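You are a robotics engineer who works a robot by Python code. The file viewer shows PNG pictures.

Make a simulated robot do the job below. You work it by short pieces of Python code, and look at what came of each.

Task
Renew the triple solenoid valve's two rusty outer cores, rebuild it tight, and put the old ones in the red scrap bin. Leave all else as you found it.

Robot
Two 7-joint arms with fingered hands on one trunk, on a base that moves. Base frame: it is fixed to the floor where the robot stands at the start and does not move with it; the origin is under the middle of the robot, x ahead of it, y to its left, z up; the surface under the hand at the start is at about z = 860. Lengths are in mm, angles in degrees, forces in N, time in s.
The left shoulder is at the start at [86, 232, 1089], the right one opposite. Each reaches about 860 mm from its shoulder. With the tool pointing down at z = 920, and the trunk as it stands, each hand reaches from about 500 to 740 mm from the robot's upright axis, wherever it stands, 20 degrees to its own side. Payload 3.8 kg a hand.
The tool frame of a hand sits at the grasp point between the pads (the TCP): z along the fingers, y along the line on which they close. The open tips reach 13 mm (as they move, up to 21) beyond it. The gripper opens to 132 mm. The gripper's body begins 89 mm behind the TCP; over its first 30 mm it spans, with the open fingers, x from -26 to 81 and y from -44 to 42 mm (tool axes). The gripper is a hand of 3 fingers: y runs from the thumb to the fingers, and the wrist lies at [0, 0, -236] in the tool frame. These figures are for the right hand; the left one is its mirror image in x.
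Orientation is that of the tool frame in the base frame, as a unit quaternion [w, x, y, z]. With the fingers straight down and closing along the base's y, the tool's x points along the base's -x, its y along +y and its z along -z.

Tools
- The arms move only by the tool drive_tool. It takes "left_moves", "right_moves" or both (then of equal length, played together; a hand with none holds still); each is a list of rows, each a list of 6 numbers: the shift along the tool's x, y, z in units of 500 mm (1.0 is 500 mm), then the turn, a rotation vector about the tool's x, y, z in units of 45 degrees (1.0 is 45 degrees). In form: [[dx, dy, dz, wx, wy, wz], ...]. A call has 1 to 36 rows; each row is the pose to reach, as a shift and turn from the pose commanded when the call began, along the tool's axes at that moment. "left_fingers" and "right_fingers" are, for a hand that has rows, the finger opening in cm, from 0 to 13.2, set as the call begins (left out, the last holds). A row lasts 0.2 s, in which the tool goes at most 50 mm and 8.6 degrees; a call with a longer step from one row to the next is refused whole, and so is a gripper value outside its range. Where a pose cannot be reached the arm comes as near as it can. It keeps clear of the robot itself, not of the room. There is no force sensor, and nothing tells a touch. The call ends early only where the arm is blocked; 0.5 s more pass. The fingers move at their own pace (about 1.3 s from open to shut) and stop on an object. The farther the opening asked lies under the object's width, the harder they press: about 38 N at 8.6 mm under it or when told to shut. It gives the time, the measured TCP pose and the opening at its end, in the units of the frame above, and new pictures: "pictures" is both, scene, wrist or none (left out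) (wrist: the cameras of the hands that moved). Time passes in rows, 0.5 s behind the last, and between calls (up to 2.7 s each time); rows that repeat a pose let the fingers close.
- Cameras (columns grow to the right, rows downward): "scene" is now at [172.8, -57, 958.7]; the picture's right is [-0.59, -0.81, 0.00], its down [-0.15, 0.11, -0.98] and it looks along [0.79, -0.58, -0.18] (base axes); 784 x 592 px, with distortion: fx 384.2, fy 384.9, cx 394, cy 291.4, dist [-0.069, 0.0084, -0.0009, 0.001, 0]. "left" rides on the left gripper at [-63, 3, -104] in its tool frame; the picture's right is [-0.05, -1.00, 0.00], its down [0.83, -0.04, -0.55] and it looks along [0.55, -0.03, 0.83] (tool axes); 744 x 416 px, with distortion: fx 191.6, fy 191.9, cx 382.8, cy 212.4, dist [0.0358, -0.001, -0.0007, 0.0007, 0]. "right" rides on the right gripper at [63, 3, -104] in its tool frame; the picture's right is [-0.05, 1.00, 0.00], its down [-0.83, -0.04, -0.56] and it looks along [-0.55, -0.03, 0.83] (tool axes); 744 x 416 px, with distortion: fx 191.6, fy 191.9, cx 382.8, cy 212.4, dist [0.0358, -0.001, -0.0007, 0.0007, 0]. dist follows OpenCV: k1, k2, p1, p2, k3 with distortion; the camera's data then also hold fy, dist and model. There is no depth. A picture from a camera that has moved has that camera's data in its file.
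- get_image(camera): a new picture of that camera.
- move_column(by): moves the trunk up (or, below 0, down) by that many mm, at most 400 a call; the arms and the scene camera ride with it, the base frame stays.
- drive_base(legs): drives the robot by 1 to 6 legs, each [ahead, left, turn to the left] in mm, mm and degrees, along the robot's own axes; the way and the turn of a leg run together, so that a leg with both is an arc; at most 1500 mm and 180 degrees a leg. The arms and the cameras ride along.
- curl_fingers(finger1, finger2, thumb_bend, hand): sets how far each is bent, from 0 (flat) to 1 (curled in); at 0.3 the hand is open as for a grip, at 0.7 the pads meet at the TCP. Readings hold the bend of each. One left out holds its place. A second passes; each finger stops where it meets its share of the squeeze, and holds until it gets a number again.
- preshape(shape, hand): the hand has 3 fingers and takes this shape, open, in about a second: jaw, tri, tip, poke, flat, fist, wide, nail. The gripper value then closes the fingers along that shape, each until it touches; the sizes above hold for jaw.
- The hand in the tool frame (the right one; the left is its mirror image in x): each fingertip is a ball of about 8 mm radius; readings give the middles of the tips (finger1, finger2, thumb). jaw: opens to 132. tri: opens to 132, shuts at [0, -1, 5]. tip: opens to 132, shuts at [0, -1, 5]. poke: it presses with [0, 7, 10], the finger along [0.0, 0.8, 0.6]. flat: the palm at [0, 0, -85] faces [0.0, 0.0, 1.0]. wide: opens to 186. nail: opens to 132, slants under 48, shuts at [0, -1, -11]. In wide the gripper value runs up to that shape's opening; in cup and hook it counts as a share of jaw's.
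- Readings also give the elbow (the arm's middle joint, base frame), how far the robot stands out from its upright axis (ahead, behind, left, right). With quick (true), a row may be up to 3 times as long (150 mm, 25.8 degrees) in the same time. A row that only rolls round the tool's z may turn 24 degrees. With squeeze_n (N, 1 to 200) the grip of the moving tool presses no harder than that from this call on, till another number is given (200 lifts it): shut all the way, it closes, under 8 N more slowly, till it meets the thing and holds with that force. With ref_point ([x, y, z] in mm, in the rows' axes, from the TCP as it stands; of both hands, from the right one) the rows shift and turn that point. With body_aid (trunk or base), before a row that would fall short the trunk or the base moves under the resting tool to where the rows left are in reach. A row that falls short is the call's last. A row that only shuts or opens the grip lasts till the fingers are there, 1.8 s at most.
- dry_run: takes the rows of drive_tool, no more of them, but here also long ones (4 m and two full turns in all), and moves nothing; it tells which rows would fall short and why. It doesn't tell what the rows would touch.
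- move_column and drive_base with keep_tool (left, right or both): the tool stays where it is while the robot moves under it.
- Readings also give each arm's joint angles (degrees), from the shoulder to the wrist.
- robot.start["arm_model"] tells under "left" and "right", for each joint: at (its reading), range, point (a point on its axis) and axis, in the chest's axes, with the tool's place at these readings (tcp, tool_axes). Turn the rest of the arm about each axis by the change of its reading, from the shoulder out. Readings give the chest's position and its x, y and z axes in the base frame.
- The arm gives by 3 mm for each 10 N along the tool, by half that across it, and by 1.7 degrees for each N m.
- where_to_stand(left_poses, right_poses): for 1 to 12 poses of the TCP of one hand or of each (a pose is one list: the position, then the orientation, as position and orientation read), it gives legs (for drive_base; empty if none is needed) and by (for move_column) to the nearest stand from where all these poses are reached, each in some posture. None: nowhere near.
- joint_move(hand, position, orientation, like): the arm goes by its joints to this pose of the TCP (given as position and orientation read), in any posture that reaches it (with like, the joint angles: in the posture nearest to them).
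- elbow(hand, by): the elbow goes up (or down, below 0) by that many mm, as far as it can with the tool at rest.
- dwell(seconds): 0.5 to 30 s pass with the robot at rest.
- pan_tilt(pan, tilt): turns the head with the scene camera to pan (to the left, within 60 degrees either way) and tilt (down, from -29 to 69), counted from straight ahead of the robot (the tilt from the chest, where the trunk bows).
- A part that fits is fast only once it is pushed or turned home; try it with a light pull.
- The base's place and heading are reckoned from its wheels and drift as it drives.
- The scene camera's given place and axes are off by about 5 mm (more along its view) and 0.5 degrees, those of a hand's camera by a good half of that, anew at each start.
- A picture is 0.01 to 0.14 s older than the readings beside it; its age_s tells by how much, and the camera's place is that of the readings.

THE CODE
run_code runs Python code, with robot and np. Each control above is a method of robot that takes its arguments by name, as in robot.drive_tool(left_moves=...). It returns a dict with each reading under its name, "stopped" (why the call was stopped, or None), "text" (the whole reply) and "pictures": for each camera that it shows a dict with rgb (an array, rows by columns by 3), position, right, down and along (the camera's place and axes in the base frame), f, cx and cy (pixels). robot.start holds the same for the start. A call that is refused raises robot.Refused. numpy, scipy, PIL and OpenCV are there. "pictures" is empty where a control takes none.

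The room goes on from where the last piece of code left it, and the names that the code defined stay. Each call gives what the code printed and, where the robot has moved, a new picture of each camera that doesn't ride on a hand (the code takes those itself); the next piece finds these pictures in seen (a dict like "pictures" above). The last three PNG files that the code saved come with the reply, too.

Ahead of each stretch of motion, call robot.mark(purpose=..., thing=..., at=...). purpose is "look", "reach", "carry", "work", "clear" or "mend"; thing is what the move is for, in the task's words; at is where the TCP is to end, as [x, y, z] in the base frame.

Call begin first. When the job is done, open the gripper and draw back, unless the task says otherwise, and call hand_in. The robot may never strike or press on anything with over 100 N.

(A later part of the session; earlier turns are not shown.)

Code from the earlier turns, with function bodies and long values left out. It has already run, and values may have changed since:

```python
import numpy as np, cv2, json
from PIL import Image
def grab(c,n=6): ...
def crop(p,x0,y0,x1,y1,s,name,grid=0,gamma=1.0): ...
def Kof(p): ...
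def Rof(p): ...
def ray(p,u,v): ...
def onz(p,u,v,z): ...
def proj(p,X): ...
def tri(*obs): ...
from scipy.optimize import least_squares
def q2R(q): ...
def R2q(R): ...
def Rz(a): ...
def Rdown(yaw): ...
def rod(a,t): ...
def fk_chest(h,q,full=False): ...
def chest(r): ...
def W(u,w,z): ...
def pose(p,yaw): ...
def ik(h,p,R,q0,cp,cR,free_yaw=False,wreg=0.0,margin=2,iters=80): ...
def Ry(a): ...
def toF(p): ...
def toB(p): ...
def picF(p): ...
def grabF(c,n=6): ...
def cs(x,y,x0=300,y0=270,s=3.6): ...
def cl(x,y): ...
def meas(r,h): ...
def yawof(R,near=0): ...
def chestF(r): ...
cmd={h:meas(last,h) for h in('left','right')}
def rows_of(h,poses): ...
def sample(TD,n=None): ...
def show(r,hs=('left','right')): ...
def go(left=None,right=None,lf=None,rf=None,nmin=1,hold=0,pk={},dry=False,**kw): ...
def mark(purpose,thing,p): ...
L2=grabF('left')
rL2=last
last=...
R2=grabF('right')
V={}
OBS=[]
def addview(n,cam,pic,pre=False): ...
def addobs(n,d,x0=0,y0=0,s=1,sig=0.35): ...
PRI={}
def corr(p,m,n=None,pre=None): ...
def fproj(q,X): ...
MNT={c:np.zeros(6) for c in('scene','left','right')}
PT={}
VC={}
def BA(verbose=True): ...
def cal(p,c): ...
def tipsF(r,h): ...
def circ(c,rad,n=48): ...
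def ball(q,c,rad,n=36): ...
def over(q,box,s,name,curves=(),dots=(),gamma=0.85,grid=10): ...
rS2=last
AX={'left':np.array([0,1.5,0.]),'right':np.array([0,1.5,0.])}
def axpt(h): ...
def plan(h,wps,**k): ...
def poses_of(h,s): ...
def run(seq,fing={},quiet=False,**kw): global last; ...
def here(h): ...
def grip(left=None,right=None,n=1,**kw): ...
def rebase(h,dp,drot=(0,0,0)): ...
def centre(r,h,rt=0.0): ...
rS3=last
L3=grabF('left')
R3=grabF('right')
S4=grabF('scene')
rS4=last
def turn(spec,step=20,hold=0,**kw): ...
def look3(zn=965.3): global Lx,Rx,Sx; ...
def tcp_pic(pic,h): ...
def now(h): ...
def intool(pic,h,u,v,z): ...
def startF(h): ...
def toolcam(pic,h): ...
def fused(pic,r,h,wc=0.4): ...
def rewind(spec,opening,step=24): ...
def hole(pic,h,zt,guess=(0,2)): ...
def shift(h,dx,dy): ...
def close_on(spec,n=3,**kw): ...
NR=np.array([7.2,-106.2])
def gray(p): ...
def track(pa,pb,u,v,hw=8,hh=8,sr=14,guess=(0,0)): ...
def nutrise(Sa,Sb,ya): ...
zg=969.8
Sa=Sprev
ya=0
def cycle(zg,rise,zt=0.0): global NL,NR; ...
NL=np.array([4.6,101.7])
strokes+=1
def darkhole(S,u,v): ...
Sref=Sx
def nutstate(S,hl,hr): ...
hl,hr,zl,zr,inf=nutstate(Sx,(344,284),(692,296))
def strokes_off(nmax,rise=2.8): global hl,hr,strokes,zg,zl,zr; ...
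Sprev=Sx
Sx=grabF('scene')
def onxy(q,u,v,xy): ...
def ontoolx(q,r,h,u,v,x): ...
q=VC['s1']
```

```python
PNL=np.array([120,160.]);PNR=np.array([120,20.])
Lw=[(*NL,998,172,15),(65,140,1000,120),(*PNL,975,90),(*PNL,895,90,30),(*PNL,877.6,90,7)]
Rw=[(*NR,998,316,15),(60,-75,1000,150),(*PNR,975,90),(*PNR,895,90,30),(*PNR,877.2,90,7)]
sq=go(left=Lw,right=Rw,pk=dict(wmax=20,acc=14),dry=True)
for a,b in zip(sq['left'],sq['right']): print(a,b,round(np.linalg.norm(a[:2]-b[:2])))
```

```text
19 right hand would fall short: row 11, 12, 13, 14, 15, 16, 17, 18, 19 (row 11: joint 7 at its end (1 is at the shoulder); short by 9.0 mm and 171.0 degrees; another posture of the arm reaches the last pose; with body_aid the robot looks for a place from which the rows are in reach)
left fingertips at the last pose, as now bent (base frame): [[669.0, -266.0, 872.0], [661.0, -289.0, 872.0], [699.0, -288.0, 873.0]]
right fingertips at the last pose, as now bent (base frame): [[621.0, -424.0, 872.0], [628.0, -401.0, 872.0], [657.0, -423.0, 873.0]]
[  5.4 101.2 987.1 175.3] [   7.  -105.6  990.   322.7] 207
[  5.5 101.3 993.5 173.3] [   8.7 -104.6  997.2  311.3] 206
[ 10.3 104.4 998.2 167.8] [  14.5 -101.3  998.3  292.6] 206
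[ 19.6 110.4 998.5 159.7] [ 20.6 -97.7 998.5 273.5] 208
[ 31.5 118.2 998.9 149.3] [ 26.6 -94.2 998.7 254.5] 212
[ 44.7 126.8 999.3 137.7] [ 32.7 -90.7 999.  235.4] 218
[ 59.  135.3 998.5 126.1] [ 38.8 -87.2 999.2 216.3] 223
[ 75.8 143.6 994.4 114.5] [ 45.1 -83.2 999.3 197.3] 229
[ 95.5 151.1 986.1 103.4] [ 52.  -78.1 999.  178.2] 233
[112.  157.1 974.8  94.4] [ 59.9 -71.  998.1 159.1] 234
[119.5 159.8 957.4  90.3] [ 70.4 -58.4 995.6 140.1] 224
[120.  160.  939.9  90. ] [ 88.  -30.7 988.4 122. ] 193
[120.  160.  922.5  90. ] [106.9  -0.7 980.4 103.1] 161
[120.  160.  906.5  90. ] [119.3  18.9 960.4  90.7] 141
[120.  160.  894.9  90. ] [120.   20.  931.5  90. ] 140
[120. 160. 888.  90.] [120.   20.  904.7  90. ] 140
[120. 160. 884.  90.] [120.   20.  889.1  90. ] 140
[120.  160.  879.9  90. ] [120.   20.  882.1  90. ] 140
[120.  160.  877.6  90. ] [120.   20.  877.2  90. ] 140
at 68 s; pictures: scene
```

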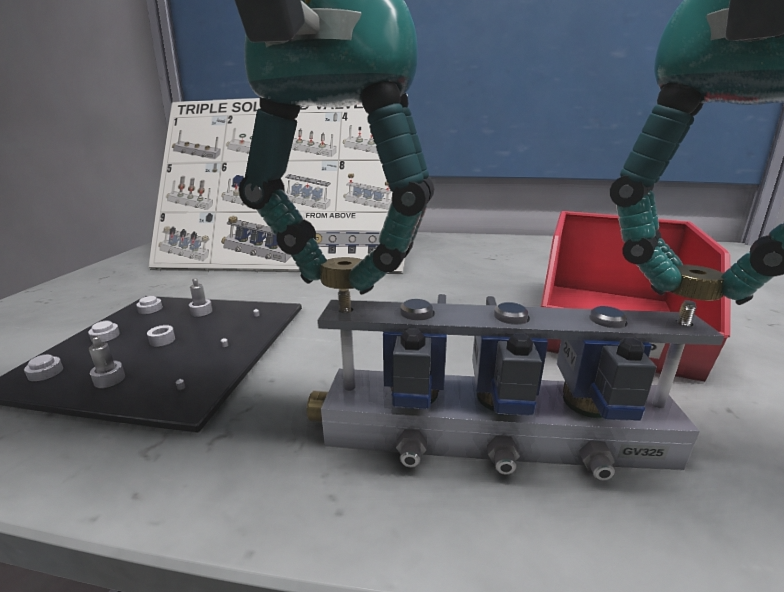

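```python
def unwrap(rows):
    out=[];prev=np.zeros(3)
    for rw in rows:
        w=np.array(rw[3:]);n=np.linalg.norm(w)
        if n>1e-6:
            c=[w,w*(1-8/n),w*(1+8/n)];w=min(c,key=lambda x:np.linalg.norm(x-prev))
        prev=w;out.append(rw[:3]+[float(v) for v in w])
    return out
def go(left=None,right=None,lf=None,rf=None,nmin=1,hold=0,pk={},dry=False,**kw):
    TD={h:plan(h,w,**pk) for h,w in(('left',left),('right',right)) if w}
    n=max(nmin,max(int(np.ceil(t[0][-1])) for t in TD.values()))
    seq={h:sample(t,n) for h,t in TD.items()}
    if hold: seq={h:np.vstack([s]+[s[-1:]]*hold) for h,s in seq.items()}
    txt=robot.dry_run(**{h+'_moves':unwrap(rows_of(h,poses_of(h,s))) for h,s in seq.items()})['text']
    if dry: print(n,txt);return seq
    if 'every row is in reach' not in txt: print(n,txt);raise RuntimeError('dry run failed')
    if pk.get('wmax',0)>8.5: kw['quick']=True
    fing={h:f for h,f in(('left',lf),('right',rf)) if f is not None}
    return run(seq,fing,**kw)
mark('carry','thumb nuts',[*PNL,877.5])
r=go(left=Lw,right=Rw,pk=dict(wmax=20,acc=14))
Lx=grabF('left');Rx=grabF('right')
a=crop(Lx,280,110,490,260,3.7,'a.png');b=crop(Rx,280,110,490,260,3.7,'a.png');Image.fromarray(np.hstack([np.array(a),np.array(b)])).save('a.png')
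```

```text
left pos [120.7 162.1 877. ] err [-1.8  2.1 -0.6] yaw 89.9 rot err [ 0.3  0.2 -0.1] w 19.4 tips [[-12.3, 18.1, 5.1], [12.1, 18.9, 5.3], [-0.2, -16.7, 4.3]] q [86.0, 43.0, -71.0, 78.0, -96.0, 86.0, 53.0]
right pos [122.5  19.6 877.7] err [-0.  -0.4  0.5] yaw 90.0 rot err [-0.2 -0.   0. ] w 19.9 tips [[12.2, 16.5, 5.6], [-12.0, 18.1, 3.9], [-0.1, -17.2, 3.8]] q [100.0, 25.0, -88.0, 62.0, -83.0, 77.0, 57.0]
at 72 s; pictures: scene, a.png
```

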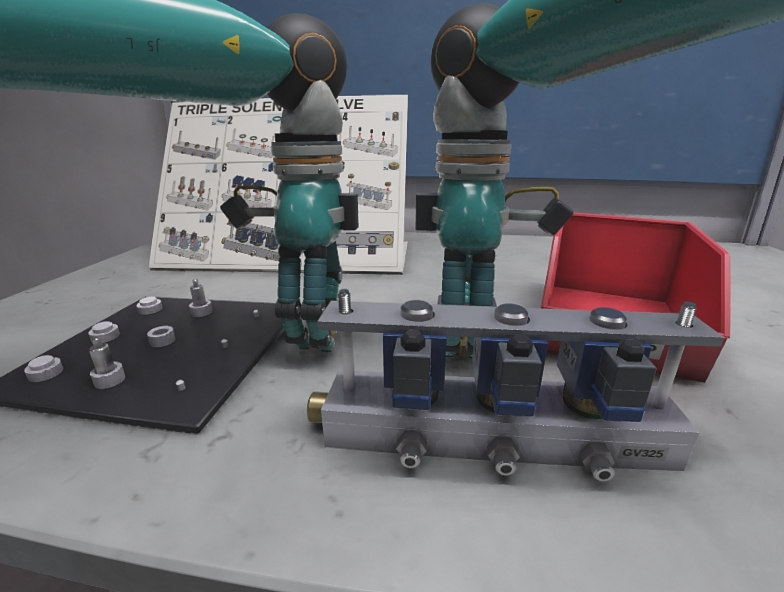

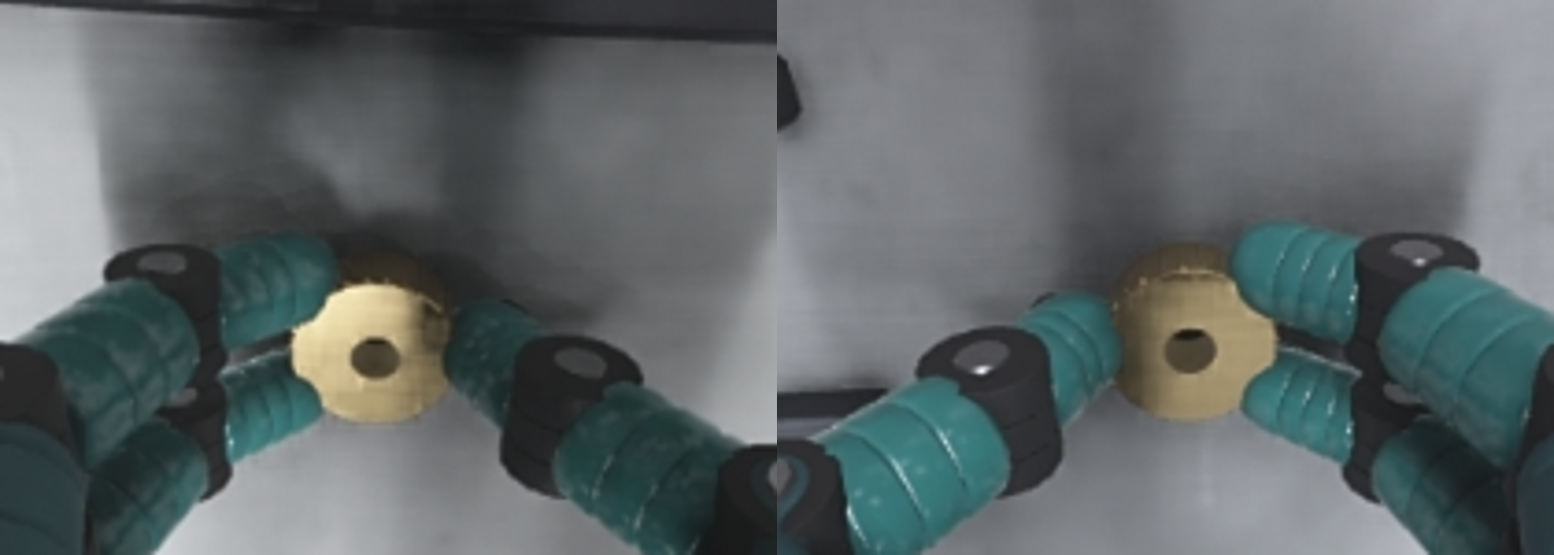

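```python
La,Ra=Lx,Rx
mark('clear','thumb nuts',[*PNL,877.5])
r=grip(left=46,right=46)
Lx=grabF('left');Rx=grabF('right');LnutP,RnutP,rnutP=Lx,Rx,last
a=crop(Lx,280,110,490,260,3.7,'a.png');b=crop(Rx,280,110,490,260,3.7,'a.png');Image.fromarray(np.hstack([np.array(a),np.array(b)])).save('b.png')
AX['left']=np.zeros(3);AX['right']=np.zeros(3)
BL=np.array([4.8,98.5]);BR=np.array([6.5,-101.3])
mark('reach','bar',[*BL,985])
r=go(left=[(*PNL,975,90),(60,128,1008,90),(*BL,1003,90),(*BL,985,90,15)],right=[(*PNR,975,90),(60,-45,1008,90),(*BR,1003,90),(*BR,985,90,15)],pk=dict(acc=14))
L5=grabF('left');R5=grabF('right');S5=grabF('scene');r5=last
a=crop(L5,280,90,490,260,3.7,'a.png',10);b=crop(R5,280,90,490,260,3.7,'a.png',10);Image.fromarray(np.hstack([np.array(a),np.array(b)])).save('a.png')
```

```text
left pos [120.7 161.9 877.5] err [-1.8  1.9 -0.1] yaw 89.9 rot err [ 0.3  0.  -0.1] w 44.6 tips [[-12.3, 31.0, 4.7], [12.5, 30.6, 6.1], [0.0, -31.5, 4.4]] q [86.0, 43.0, -71.0, 78.0, -96.0, 86.0, 53.0]
right pos [122.6  20.2 878.3] err [0.1 0.2 1.1] yaw 90.0 rot err [-0.2 -0.   0. ] w 44.8 tips [[12.5, 30.5, 6.0], [-12.2, 30.4, 5.8], [0.0, -32.3, 3.8]] q [100.0, 25.0, -88.0, 63.0, -83.0, 77.0, 57.0]
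left pos [  4.4 100.  984.2] err [-0.4  1.5 -0.8] yaw 89.9 rot err [ 0.3  0.  -0.1] w 45.3 tips [[-12.3, 31.0, 4.7], [12.5, 30.6, 6.1], [0.0, -31.5, 4.4]] q [94.0, 47.0, -66.0, 106.0, -87.0, 96.0, 79.0]
right pos [   6.8 -101.   985. ] err [ 0.3  0.3 -0. ] yaw 90.0 rot err [-0.2 -0.   0. ] w 45.1 tips [[12.5, 30.5, 6.0], [-11.7, 30.5, 4.5], [0.0, -32.3, 3.8]] q [106.0, 59.0, -84.0, 110.0, -78.0, 82.0, 71.0]
at 76 s; pictures: scene, b.png, a.png
```

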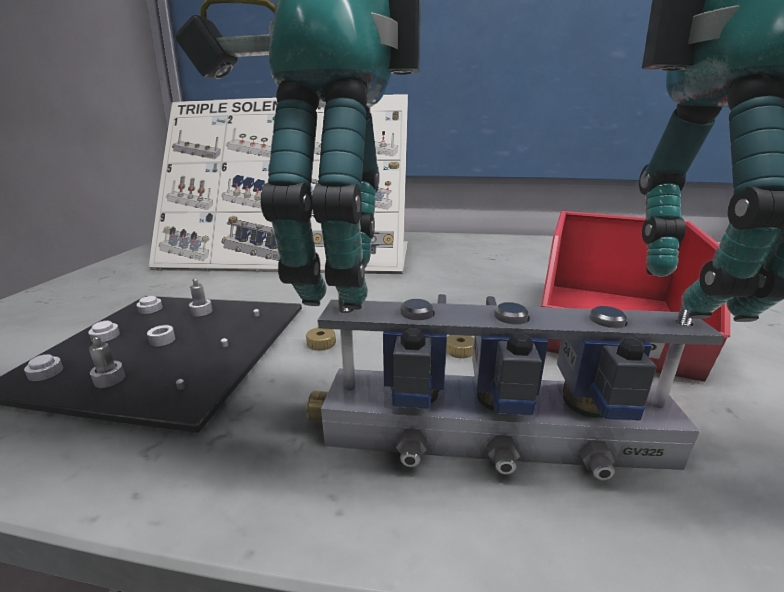

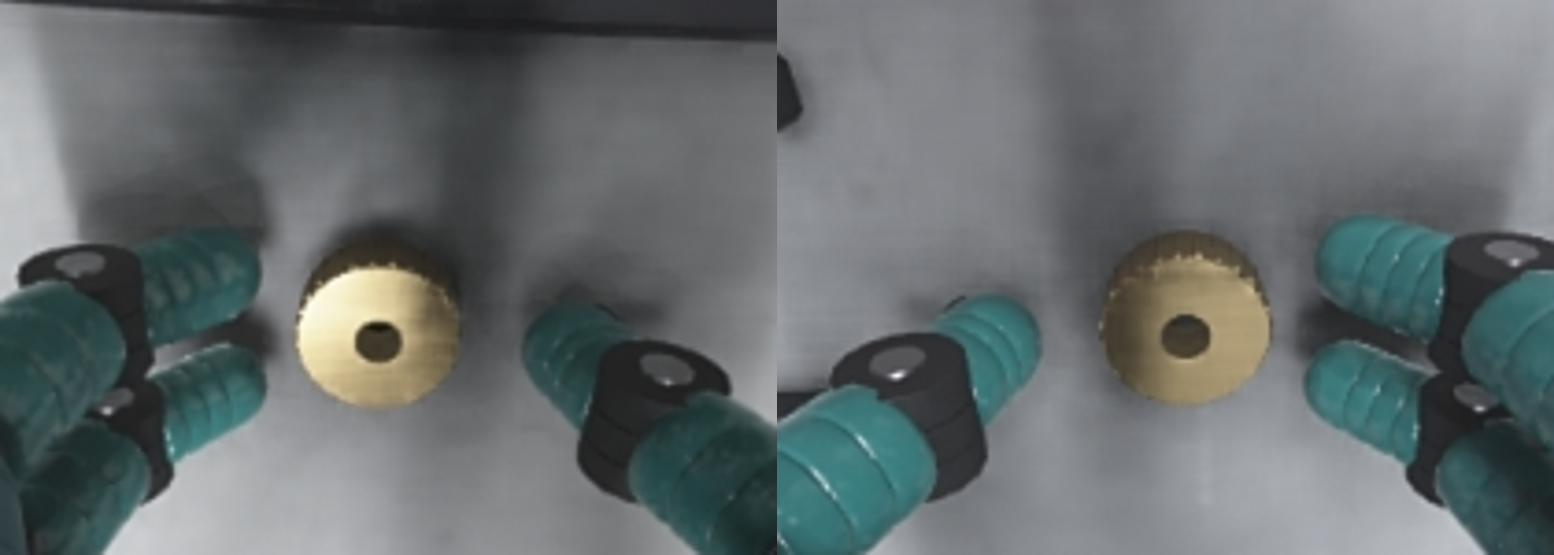

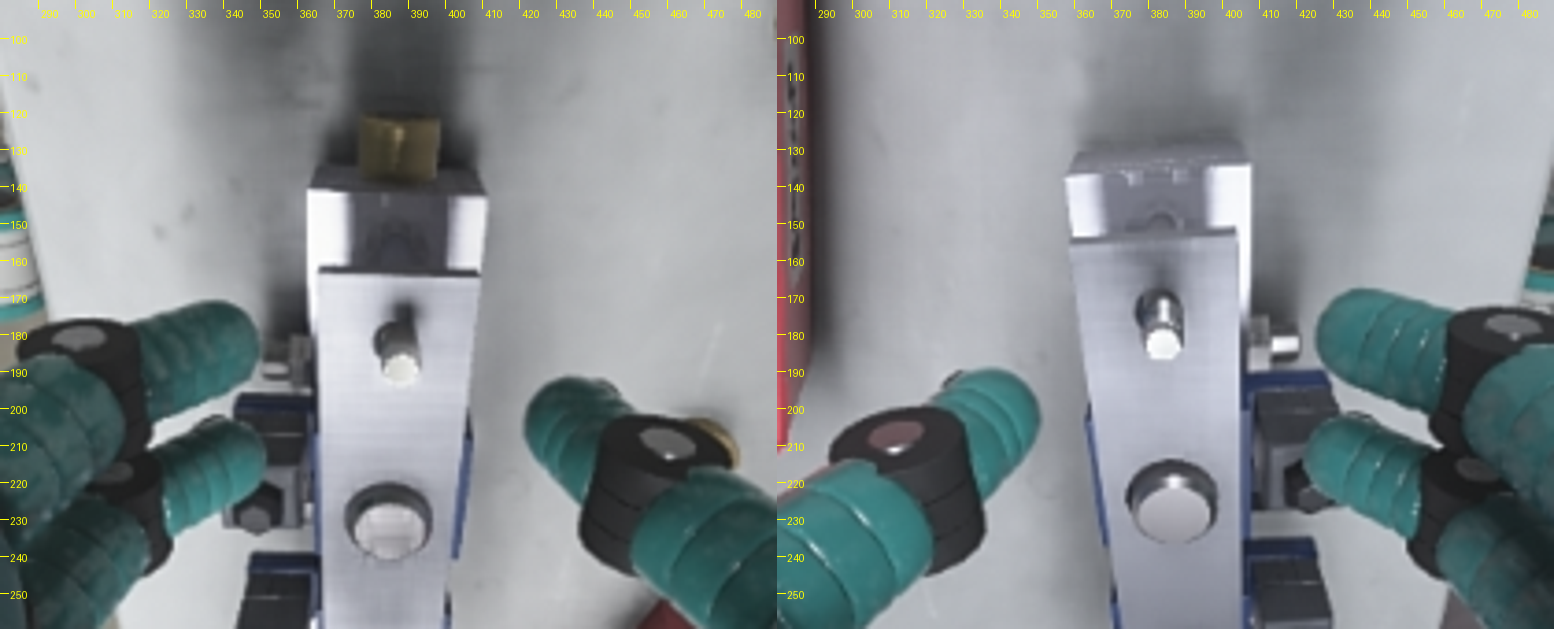

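```python
def toolpt(pic,h,uv,z,r=None):
    f=fused(pic,r or last,h);p,R=f['tcp'];X=onz(cal(f,h),*uv,z);return X,R.T@(X-p)
for pic,h,uv,z in ((L5,'left',(401,369),966.8),(L5,'left',(389,530),959),(R5,'right',(387,343),966.8),(R5,'right',(397,514),959)):
    print(h,*toolpt(pic,h,cs(*uv,280,90,3.7),z))
print(hole(LnutP,'left',4.7),hole(RnutP,'right',5.2))
```

```text
left [  6.6 101.9 966.8] [-2.2 -3.  17.1]
left [  7.   55.9 959. ] [43.9 -3.5 24.6]
right [   5.6 -105.8  966.8] [ 5.   0.8 18.2]
right [  5.3 -59.8 959. ] [-41.    1.   25.9]
None None
at 76 s; pictures: none, as the robot has not moved
```

```python
BL=np.array([5.8,98.0]);BR=np.array([7.0,-101.3])
mark('reach','bar',[*BL,956.5])
r=go(left=[(*BL,957.0,90,12)],right=[(*BR,956.3,90,12)],quiet=True)
r=grip(left=0,right=0,n=2,squeeze_n=16)
L6=grabF('left');R6=grabF('right');S6=grabF('scene');r6=last
a=crop(L6,300,130,470,270,4.5,'a.png',10);b=crop(R6,300,130,470,270,4.5,'a.png',10);Image.fromarray(np.hstack([np.array(a),np.array(b)])).save('a.png')
crop(S6,280,250,784,380,3.2,'b.png',20,0.8)
```

```text
left pos [  4.   98.  956.1] err [-1.8 -0.  -0.9] yaw 89.9 rot err [ 0.3  0.2 -0.1] w 27.3 tips [[-12.0, 21.7, 4.7], [12.1, 20.8, 5.4], [0.3, -21.8, 4.1]] q [91.0, 46.0, -68.0, 106.0, -90.0, 93.0, 79.0]
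right pos [   8.8 -100.   956.6] err [1.8 1.3 0.3] yaw 90.0 rot err [-0.1  0.1  0. ] w 26.6 tips [[11.7, 21.5, 6.2], [-12.1, 21.8, 5.4], [0.4, -21.3, 3.7]] q [103.0, 58.0, -86.0, 109.0, -81.0, 78.0, 72.0]
at 78 s; pictures: scene, a.png, b.png
```

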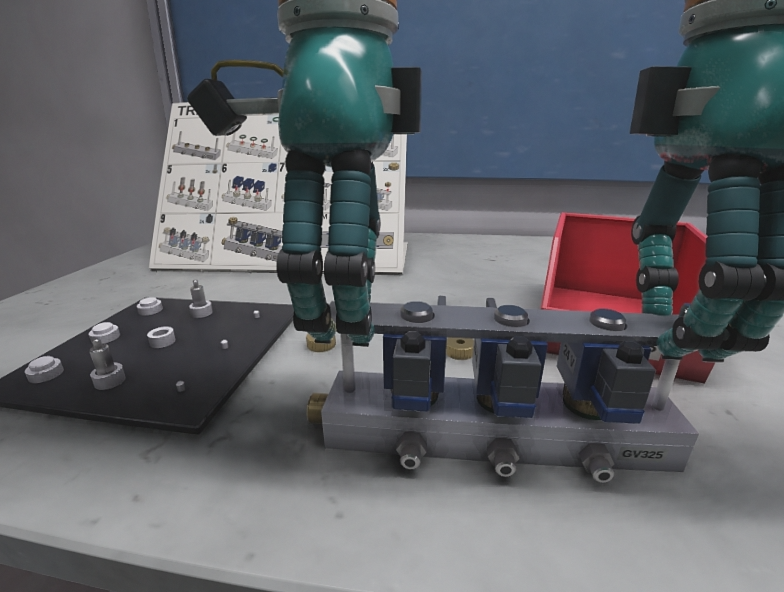

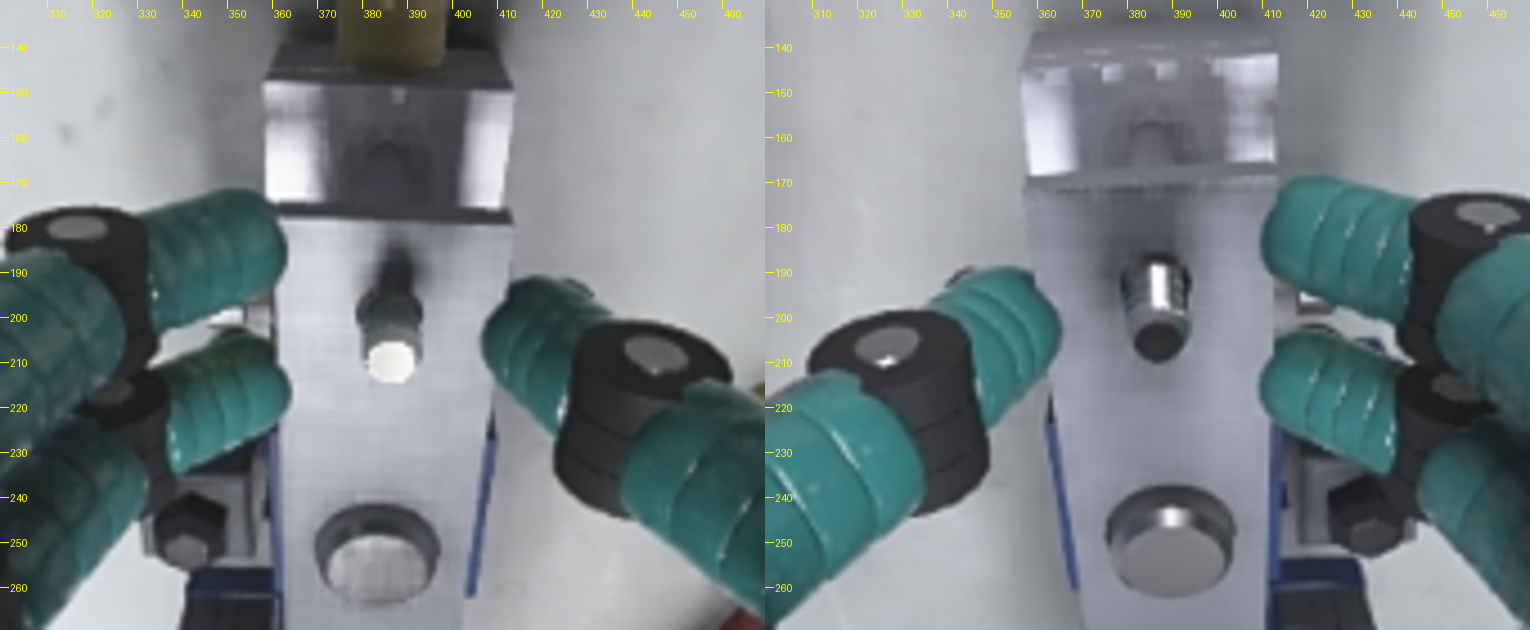

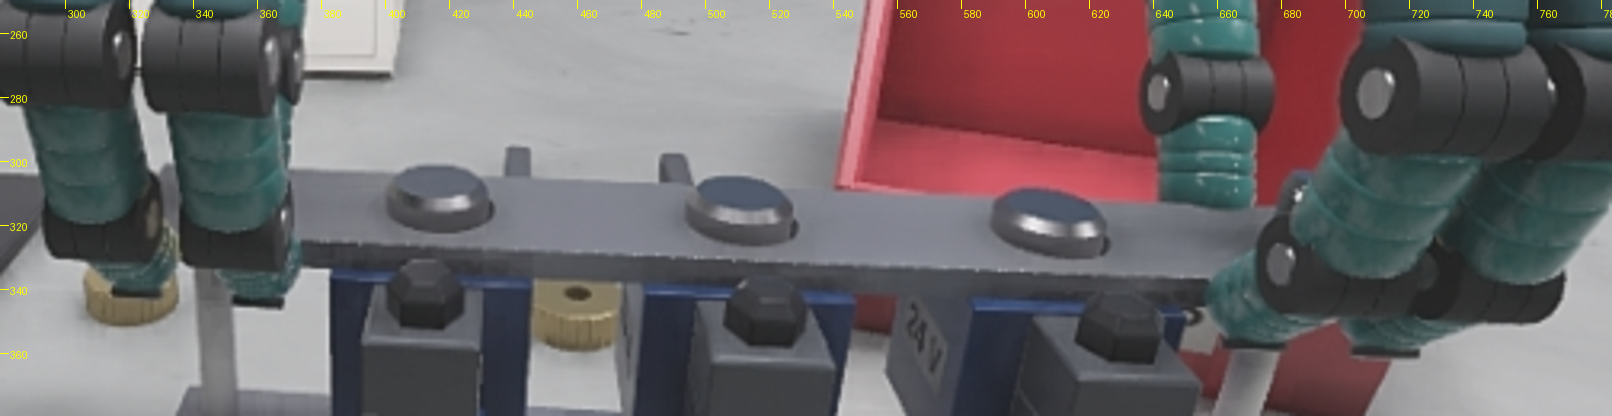

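```python
def moved(Sa,Sb):
    return {nm:track(Sa,Sb,u,v,hw,hh) for nm,(u,v,hw,hh) in dict(peg1=(180,384,8,8),port1=(411,459,12,12),port3=(603,473,12,12)).items()}
mark('carry','bar',[*BL,980])
r=go(left=[(*BL,980.5,90,4)],right=[(*BR,979.8,90,4)])
L7=grabF('left');R7=grabF('right');S7=grabF('scene');r7=last
print(moved(S6,S7))
a=crop(L7,300,130,470,270,4.5,'a.png',10);b=crop(R7,300,130,470,270,4.5,'a.png',10);Image.fromarray(np.hstack([np.array(a),np.array(b)])).save('a.png')
```

```text
left pos [  4.5  99.5 979.9] err [-1.3  1.5 -0.6] yaw 89.9 rot err [ 0.3  0.  -0.1] w 27.3 tips [[-12.0, 21.7, 4.7], [12.1, 20.8, 5.4], [0.3, -21.8, 4.1]] q [93.0, 47.0, -66.0, 106.0, -88.0, 95.0, 79.0]
right pos [   8.5 -100.6  981.4] err [1.5 0.7 1.6] yaw 90.0 rot err [0.1 0.1 0. ] w 26.5 tips [[11.7, 21.5, 6.2], [-12.3, 21.5, 5.5], [0.4, -21.3, 3.7]] q [105.0, 58.0, -85.0, 109.0, -79.0, 81.0, 71.0]
{'peg1': (array([-0.2,  0. ]), 0.99), 'port1': (array([-0.2,  0. ]), 0.99), 'port3': (array([0., 0.]), 0.99)}
at 80 s; pictures: scene, a.png
```

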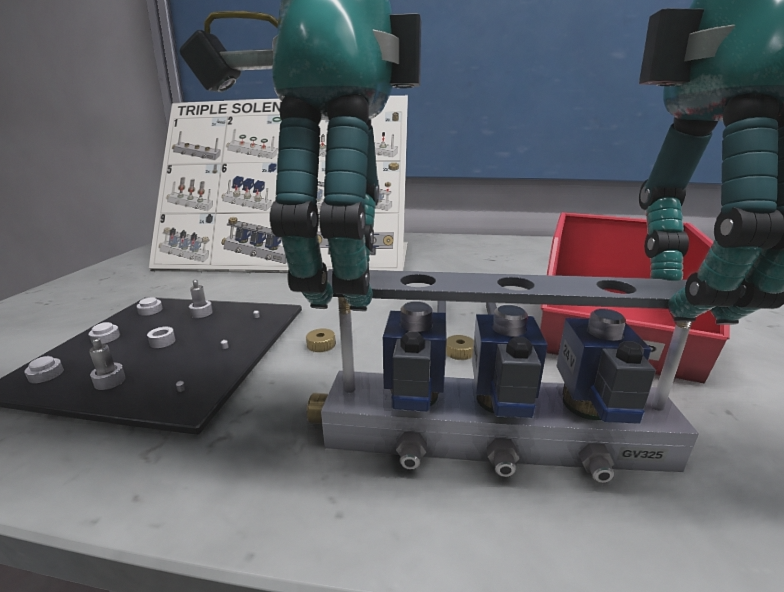

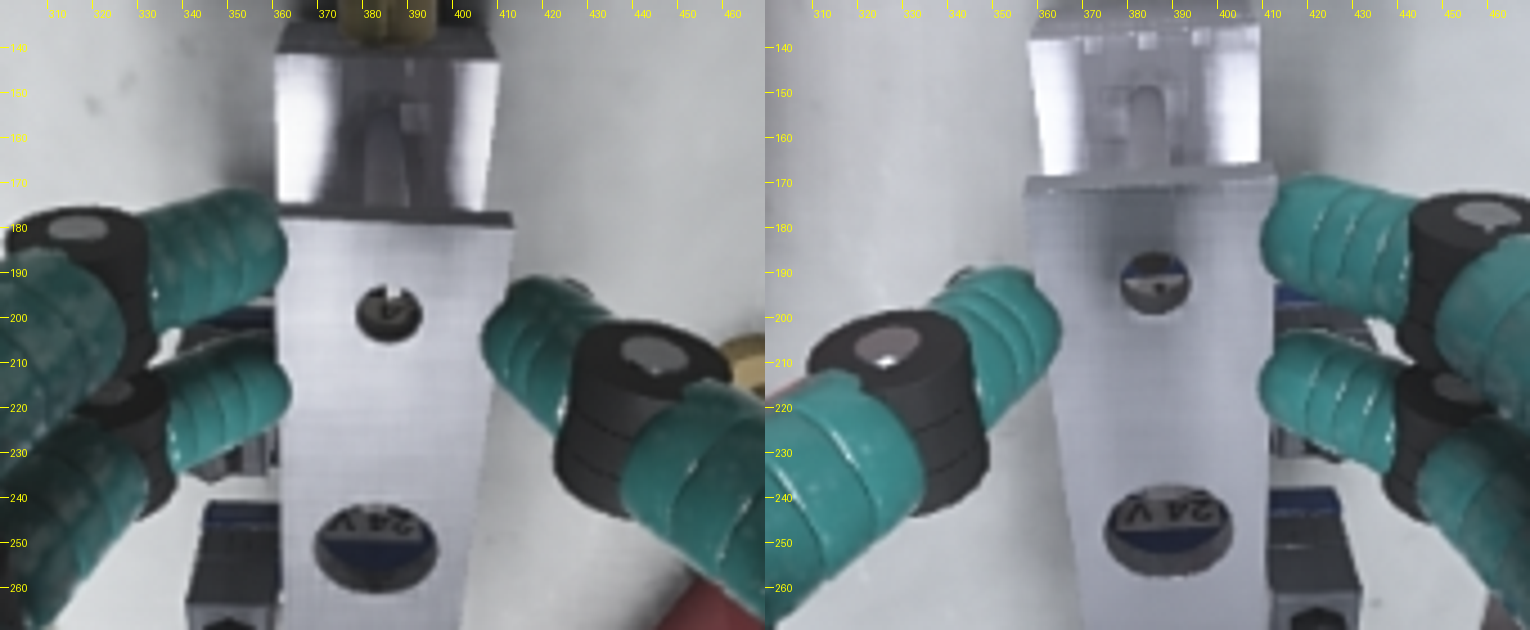

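```python
DB=np.array([114.5,88.]);PBL=BL+DB;PBR=BR+DB
def both(path): return dict(left=[(*(BL+np.array(p[:2])),957.0+p[2],90,*p[3:]) for p in path],right=[(*(BR+np.array(p[:2])),956.3+p[2],90,*p[3:]) for p in path])
mark('carry','bar',[*PBL,880.5])
r=go(**both([(0,0,42,15),(*(DB*0.95),38,30),(*DB,-62,30),(*DB,-76.2,5)]),pk=dict(acc=9,blend=35))
L8=grabF('left');R8=grabF('right');r8=last
a=crop(L8,300,130,470,270,4.5,'a.png',10);b=crop(R8,300,130,470,270,4.5,'a.png',10);Image.fromarray(np.hstack([np.array(a),np.array(b)])).save('a.png')
```

```text
left pos [117.8 186.4 880.6] err [-2.5  0.4 -0.2] yaw 90.0 rot err [ 0.3  0.  -0. ] w 27.4 tips [[-12.2, 21.0, 4.8], [12.1, 20.8, 5.4], [0.3, -21.8, 4.1]] q [84.0, 47.0, -70.0, 80.0, -96.0, 86.0, 51.0]
right pos [121.  -13.3 881.4] err [-0.5 -0.   1.3] yaw 90.0 rot err [-0.1  0.1  0. ] w 26.6 tips [[11.7, 21.5, 6.2], [-12.3, 21.5, 5.5], [0.4, -21.3, 3.7]] q [99.0, 30.0, -88.0, 68.0, -83.0, 77.0, 56.0]
at 83 s; pictures: scene, a.png
```

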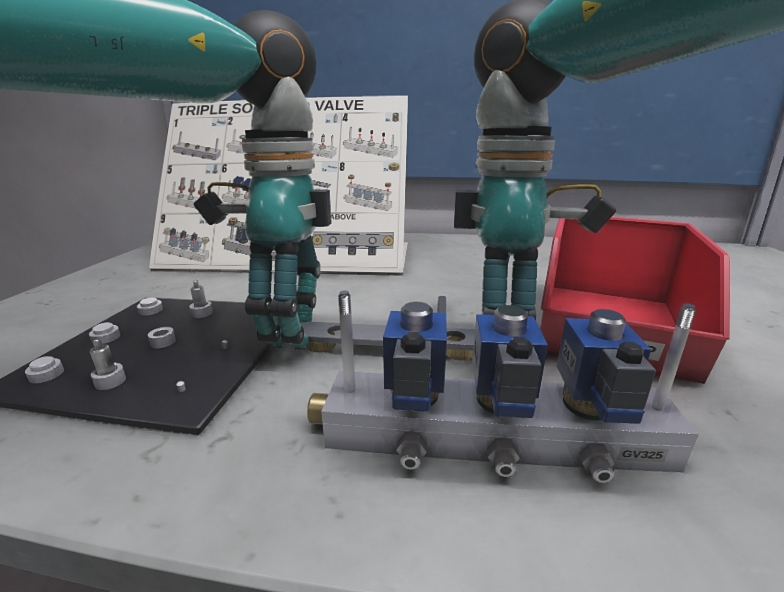

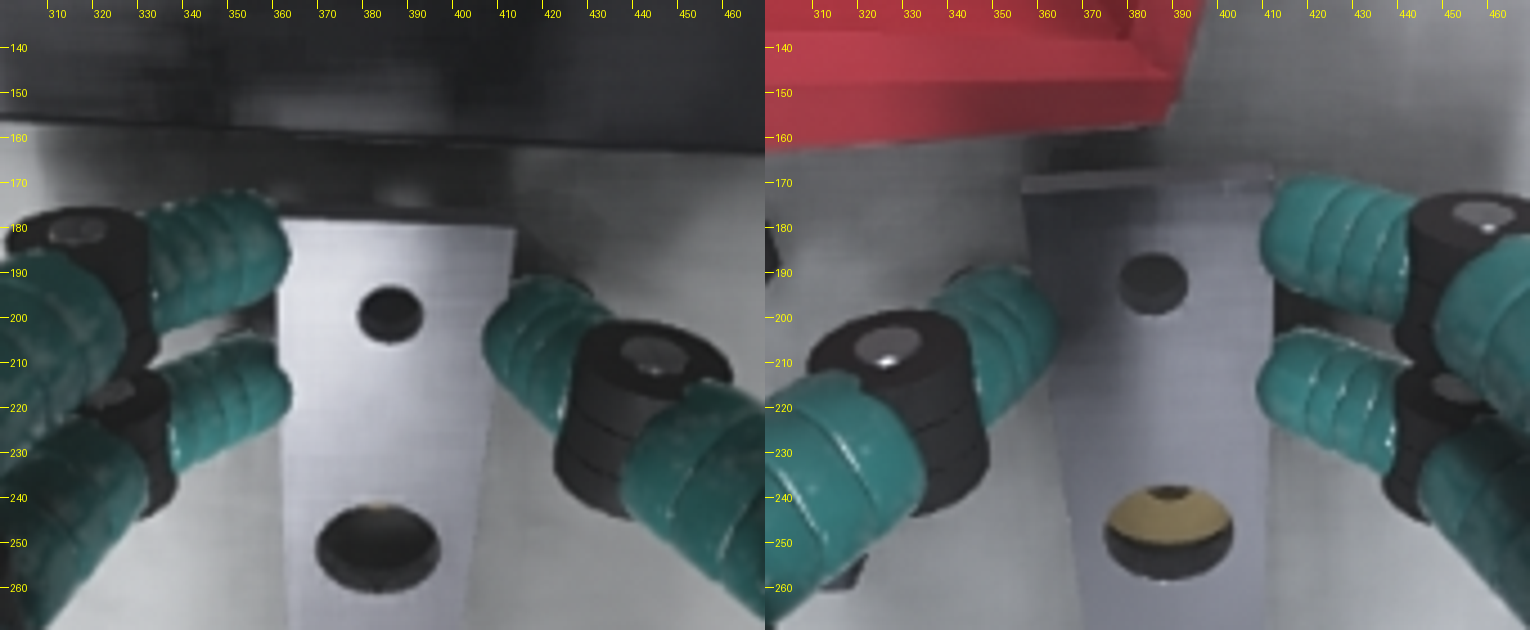

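```python
q=VC['s1']
def onx(q,u,v,x):
    o,d=ray(q,u,v);return o+d*(x-o[0])/d[0]
print('coil front bottom',onx(q,*cs(317,423),-14.5),'top',onx(q,*cs(316,236),-14.5),'ledge',onx(q,*cs(350,502),-39),onx(q,*cs(482,505),-39),'plug top front',onx(q,*cs(352,310),-39))
print(onz(VC['L2'],*cs(716,360,230,20,6),948),onz(VC['L2'],*cs(860,462,230,20,6),948),onz(VC['L2'],*cs(553,522,230,20,6),949),onz(VC['L2'],*cs(826,686,230,20,6),949))
mark('clear','bar',[*PBL,880.8])
r=grip(left=46,right=46)
L9=grabF('left');R9=grabF('right');r9=last;cmd9=dict(cmd)
a=crop(L9,300,130,470,270,4.5,'a.png',10);b=crop(R9,300,130,470,270,4.5,'a.png',10);Image.fromarray(np.hstack([np.array(a),np.array(b)])).save('b.png')
T1=np.array([5.9,56.2]);T3=np.array([6.2,-59.8])
mark('reach','left coil',[T1[0]-12,T1[1],990])
r=go(left=[(*PBL,935,90),(85,150,1005,20),(T1[0]-12,T1[1],1008,-90),(T1[0]-12,T1[1],992,-90,15)],
     right=[(*PBR,975,90),(85,-70,1015,110),(5,-190,1015,270)],lf=50,rf=50,pk=dict(wmax=20,acc=14))
L10=grabF('left');r10=last
crop(L10,260,90,510,270,6,'a.png',10)
```

```text
coil front bottom [-14.5  73.  909.3] top [-14.5  72.8 946.5] ledge [-39.   64.1 912.6] [-39.   43.4 914.1] plug top front [-39.   63.8 947.8]
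[-38.   45.6 948. ] [-38.6  64.2 948. ] [-13.2  36.4 949. ] [-15.3  73.2 949. ]
left pos [119.8 187.6 880.4] err [-0.5  1.6 -0.4] yaw 89.9 rot err [ 0.3  0.  -0.1] w 45.4 tips [[-11.2, 31.0, 5.1], [11.5, 31.2, 4.4], [0.3, -31.8, 3.8]] q [84.0, 46.0, -70.0, 80.0, -96.0, 86.0, 51.0]
right pos [119.9 -11.9 881. ] err [-1.6  1.4  0.9] yaw 90.0 rot err [-0.1  0.1  0. ] w 45.1 tips [[12.0, 31.4, 4.9], [-12.5, 29.8, 5.1], [-0.8, -31.5, 3.8]] q [99.0, 30.0, -88.0, 68.0, -84.0, 77.0, 56.0]
left pos [ -7.9  57.3 990.6] err [-1.8  1.1 -1.4] yaw -90.0 rot err [ 0.2  0.1 -0. ] w 49.4 tips [[-11.9, 33.6, 4.5], [11.7, 33.1, 4.8], [-0.5, -34.1, 4.0]] q [95.0, 40.0, -64.0, 104.0, -88.0, 98.0, -96.0]
right pos [   4.3 -189.2 1016.1] err [-0.7  0.8  1.1] yaw 269.9 rot err [ 0.3 -0.  -0.1] w 49.0 tips [[12.3, 33.9, 5.0], [-11.5, 32.8, 5.7], [-0.7, -33.9, 4.0]] q [96.0, 72.0, -70.0, 112.0, -79.0, 90.0, -119.0]
at 87 s; pictures: scene, b.png, a.png
```

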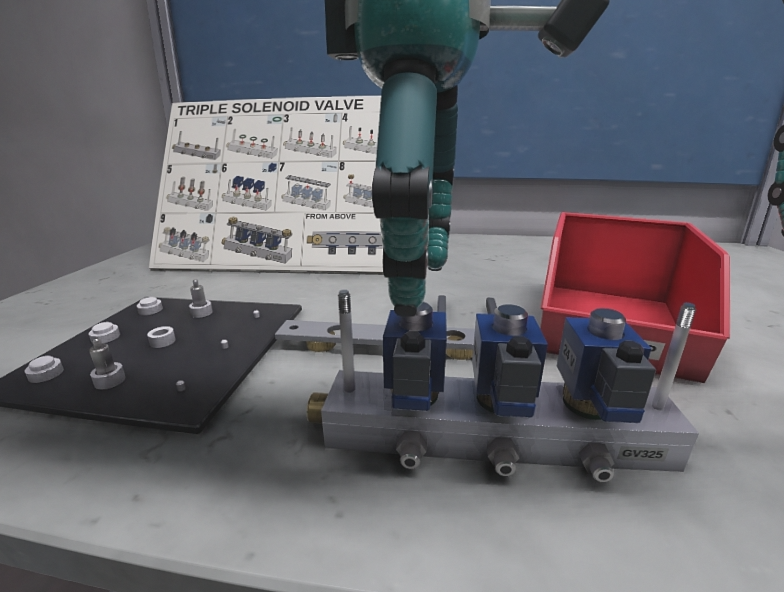

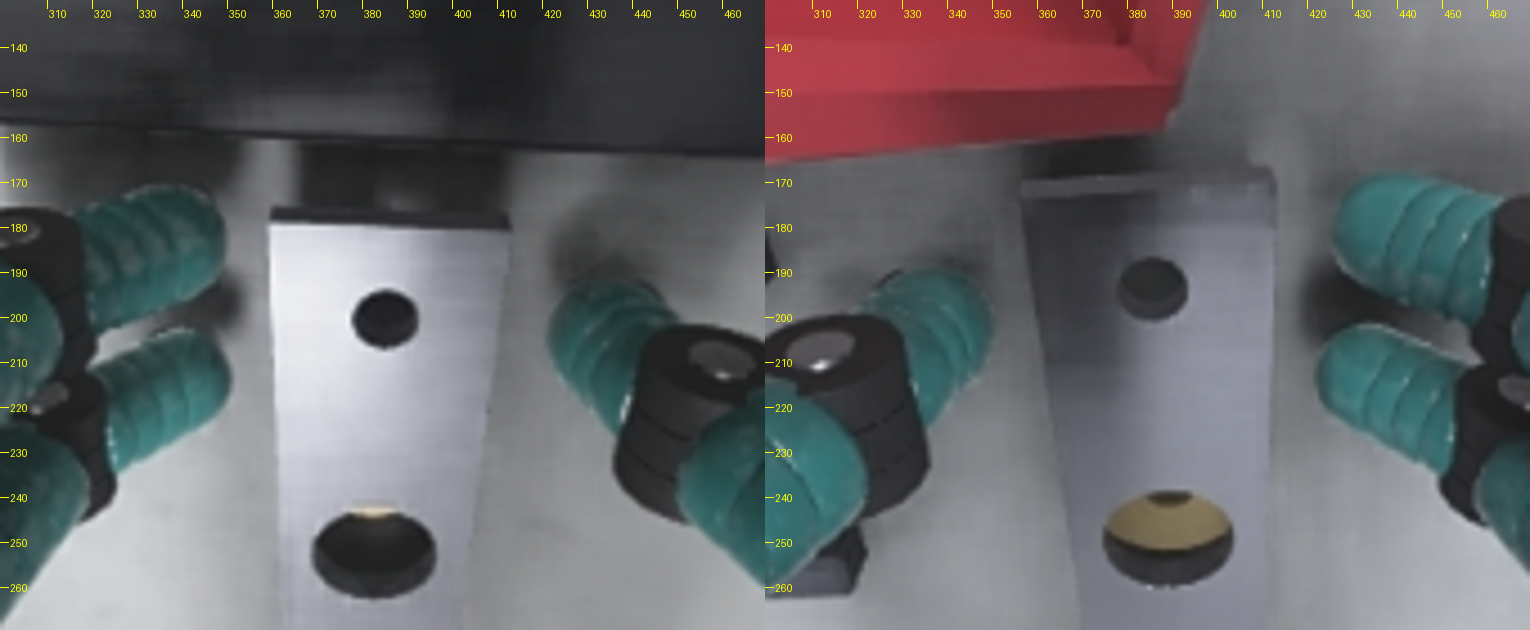

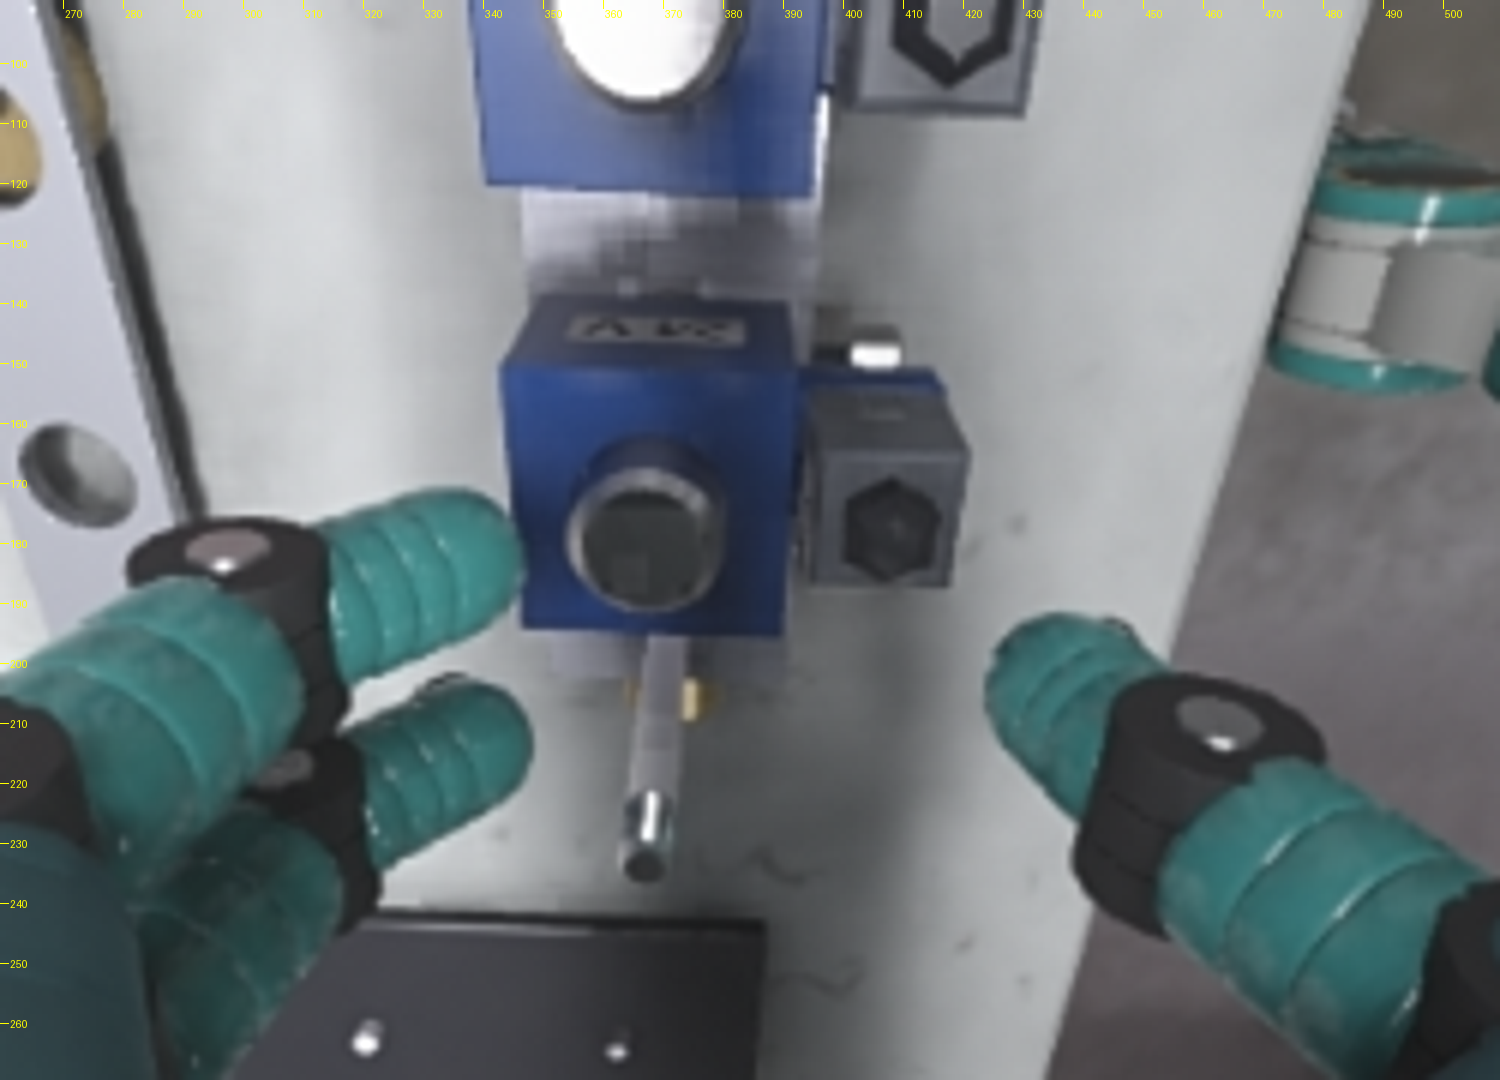

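```python
def BA(verbose=True,only=None):
    from scipy.sparse import lil_matrix
    names=sorted({o[1] for o in OBS});vs=list(V);cams=list(MNT)
    for k in names:
        if k not in PT:
            ob=[(V[o[0]][1],o[2],o[3]) for o in OBS if o[1]==k]
            PT[k]=tri(*ob)[0] if len(ob)>1 else np.array(PRI[k][0],float)
    x0=np.r_[np.concatenate([MNT[c] for c in cams]),np.zeros(3),np.zeros(6*len(vs)),np.concatenate([PT[k] for k in names])]
    byv={v:[o for o in OBS if o[0]==v] for v in vs}
    def un(x):
        m={c:x[6*i:6*i+6] for i,c in enumerate(cams)};pre=x[18:21];n={v:x[21+6*i:27+6*i] for i,v in enumerate(vs)}
        P_={k:x[21+6*len(vs)+3*i:24+6*len(vs)+3*i] for i,k in enumerate(names)};return m,pre,n,P_
    def res(x):
        m,pre,n,P_=un(x);out=[]
        for v in vs:
            if not byv[v]:continue
            c,p,ip=V[v];q=corr(p,m[c],n[v],pre if ip else None)
            uv=fproj(q,np.array([P_[o[1]] for o in byv[v]]))
            out.append(((uv-np.array([o[2:4] for o in byv[v]]))/np.array([[o[4]] for o in byv[v]])).ravel())
        out+= [m['scene']/[3,3,5,.4,.4,.4],m['left']/[1.8,1.8,2.5,.25,.25,.25],m['right']/[1.8,1.8,2.5,.25,.25,.25],pre/[6,6,.6]]
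        out+=[n[v]/([.8,.8,.8,.13,.13,.13]) for v in vs]
        out+=[(P_[k]-PRI[k][0])/PRI[k][1] for k in PRI if k in P_]
        out.append(np.array([P_[a][2]-P_[b][2] for a,b in SAMEZ if a in P_ and b in P_])/0.15)
        return np.concatenate(out)
    s=least_squares(res,x0,loss='soft_l1',f_scale=2,max_nfev=12)
    m,pre,n,P_=un(s.x);MNT.update(m);PT.update(P_)
    for v in vs: VC[v]=corr(V[v][1],m[V[v][0]],n[v],pre if V[v][2] else None)
    sd=np.sqrt(np.diag(np.linalg.inv(s.jac.T@s.jac)));ms,_,_,Ps=un(sd)
    if verbose:
        for c in cams: print(c,np.round(m[c],2).tolist(),np.round(ms[c],2).tolist())
        for k in (only or names): print(k,P_[k],'+-',Ps[k])
        for o in OBS:
            e=fproj(VC[o[0]],P_[o[1]])[0]-o[2:4]
            if np.linalg.norm(e)>2.5*o[4]: print('res',o[:2],e)
SAMEZ=[('t1','t2'),('t3','t2'),('studL','studR'),('peg1','peg2'),('peg3','peg2'),('core1','core3'),('manFL','manFR'),('t1b','t2'),('t3b','t2'),('t2b','t2'),('studLb','studL'),('studRb','studL')]
addview('L2','left',fused(L2,rL2,'left'));addview('R2','right',fused(R2,rS2,'right'))
addview('L3','left',fused(L3,rS3,'left'));addobs('L3',dict(studL=(638,543),manFL=(832,154)),290,130,7)
addview('R3','right',fused(R3,rS3,'right'));addobs('R3',dict(studR=(622,533),manFR=(487,57),p3=(1190,88)),300,130,7)
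addview('L5','left',fused(L5,r5,'left'));addobs('L5',dict(studLb=(401,369),t1b=(389,530)),280,90,3.7,0.4)
addview('R5','right',fused(R5,r5,'right'));addobs('R5',dict(studRb=(387,343),t3b=(397,514)),280,90,3.7,0.4)
addview('L6','left',fused(L6,r6,'left'));addobs('L6',dict(studLb=(391,362),t1b=(377,568)),300,130,4.5,0.4)
addview('R6','right',fused(R6,r6,'right'));addobs('R6',dict(studRb=(393,342),t3b=(407,560)),300,130,4.5,0.4)
addview('L10','left',fused(L10,r10,'left'));addobs('L10',dict(studLb=(643,864),t1b=(643,545),peg1=(616,1053),peg2=(365,1045)),260,90,6,0.35)
S10=grabF('scene');crop(S10,320,275,720,345,4,'b.png',10,0.8)
crop(L10,300,40,450,130,6,'a.png',10)
BA(only=['studL','studR','t2','studLb','studRb','t1b','t3b','peg1','core1','core3','manFL'])
for nm,uv,z in (('tube',(643,545),959),('c1',(500,368),948),('c2',(797,376),948),('c3',(781,636),948),('c4',(523,629),948),('pl1',(968,452),948),('pl2',(950,587),948)):
    print(nm,*toolpt(L10,'left',cs(*uv,260,90,6),z+PT['t2'][2]-959,r10))
```

```text
scene [-0.54, -1.12, 6.67, -0.29, -0.13, -0.33] [1.01, 1.6, 1.34, 0.14, 0.18, 0.12]
left [-0.97, -0.58, -0.8, 0.2, 0.04, 0.01] [0.58, 0.95, 1.45, 0.14, 0.14, 0.15]
right [-0.11, 1.11, 3.25, -0.14, 0.16, 0.15] [0.99, 1.11, 1.57, 0.18, 0.13, 0.15]
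studL [  3.2 100.6 966.9] +- [0.6 0.6 1.6]
studR [   4.2 -107.3  966.9] +- [0.7 0.8 1.6]
t2 [  3.9  -3.  959. ] +- [0.6 0.6 1.6]
studLb [  5.5 101.8 967. ] +- [0.6 0.5 1.6]
studRb [   5.7 -113.   979.2] +- [1.1 5.  9.4]
t1b [  6.   55.9 958.8] +- [0.6 0.6 1.6]
t3b [  5.4 -68.  967.9] +- [1.2 6.3 7.1]
peg1 [ 16.6 250.1 875.1] +- [0.8 1.2 1.9]
core1 [ 16.4 319.7 909.6] +- [1.  1.5 1.8]
core3 [156.9 321.3 909.6] +- [1.7 1.8 1.8]
manFL [-20.4 114.6 892.1] +- [0.6 0.7 1.8]
res ('s0', 'studR') [-1.5  0.3]
res ('s0', 't3') [-1.7  0.4]
res ('s0', 'peg1') [1.5 0.1]
res ('s0', 'core1') [1.7 0.4]
res ('r0', 'peg3') [ 0.9 -0.5]
res ('R2', 'sock2') [2.  0.4]
res ('R3', 'studR') [ 0.2 -0.9]
res ('R6', 'studRb') [ 0.4 -1.1]
res ('L10', 'studLb') [-1.5 -0.1]
res ('L10', 't1b') [-1.4  0.2]
tube [  4.6  55.6 959. ] [-1.8 13.1 31.4]
c1 [ 23.3  37.6 948. ] [-19.8  31.9  42.3]
c2 [-14.   36.6 948. ] [-20.8  -5.4  42.4]
c3 [-14.7  73.9 948. ] [16.5 -6.2 42.5]
c4 [ 22.5  74.7 948. ] [17.3 31.1 42.5]
pl1 [-37.2  45.4 948. ] [-12.1 -28.6  42.4]
pl2 [-37.9  64.9 948. ] [  7.5 -29.4  42.5]
at 87 s; pictures: b.png, a.png
```

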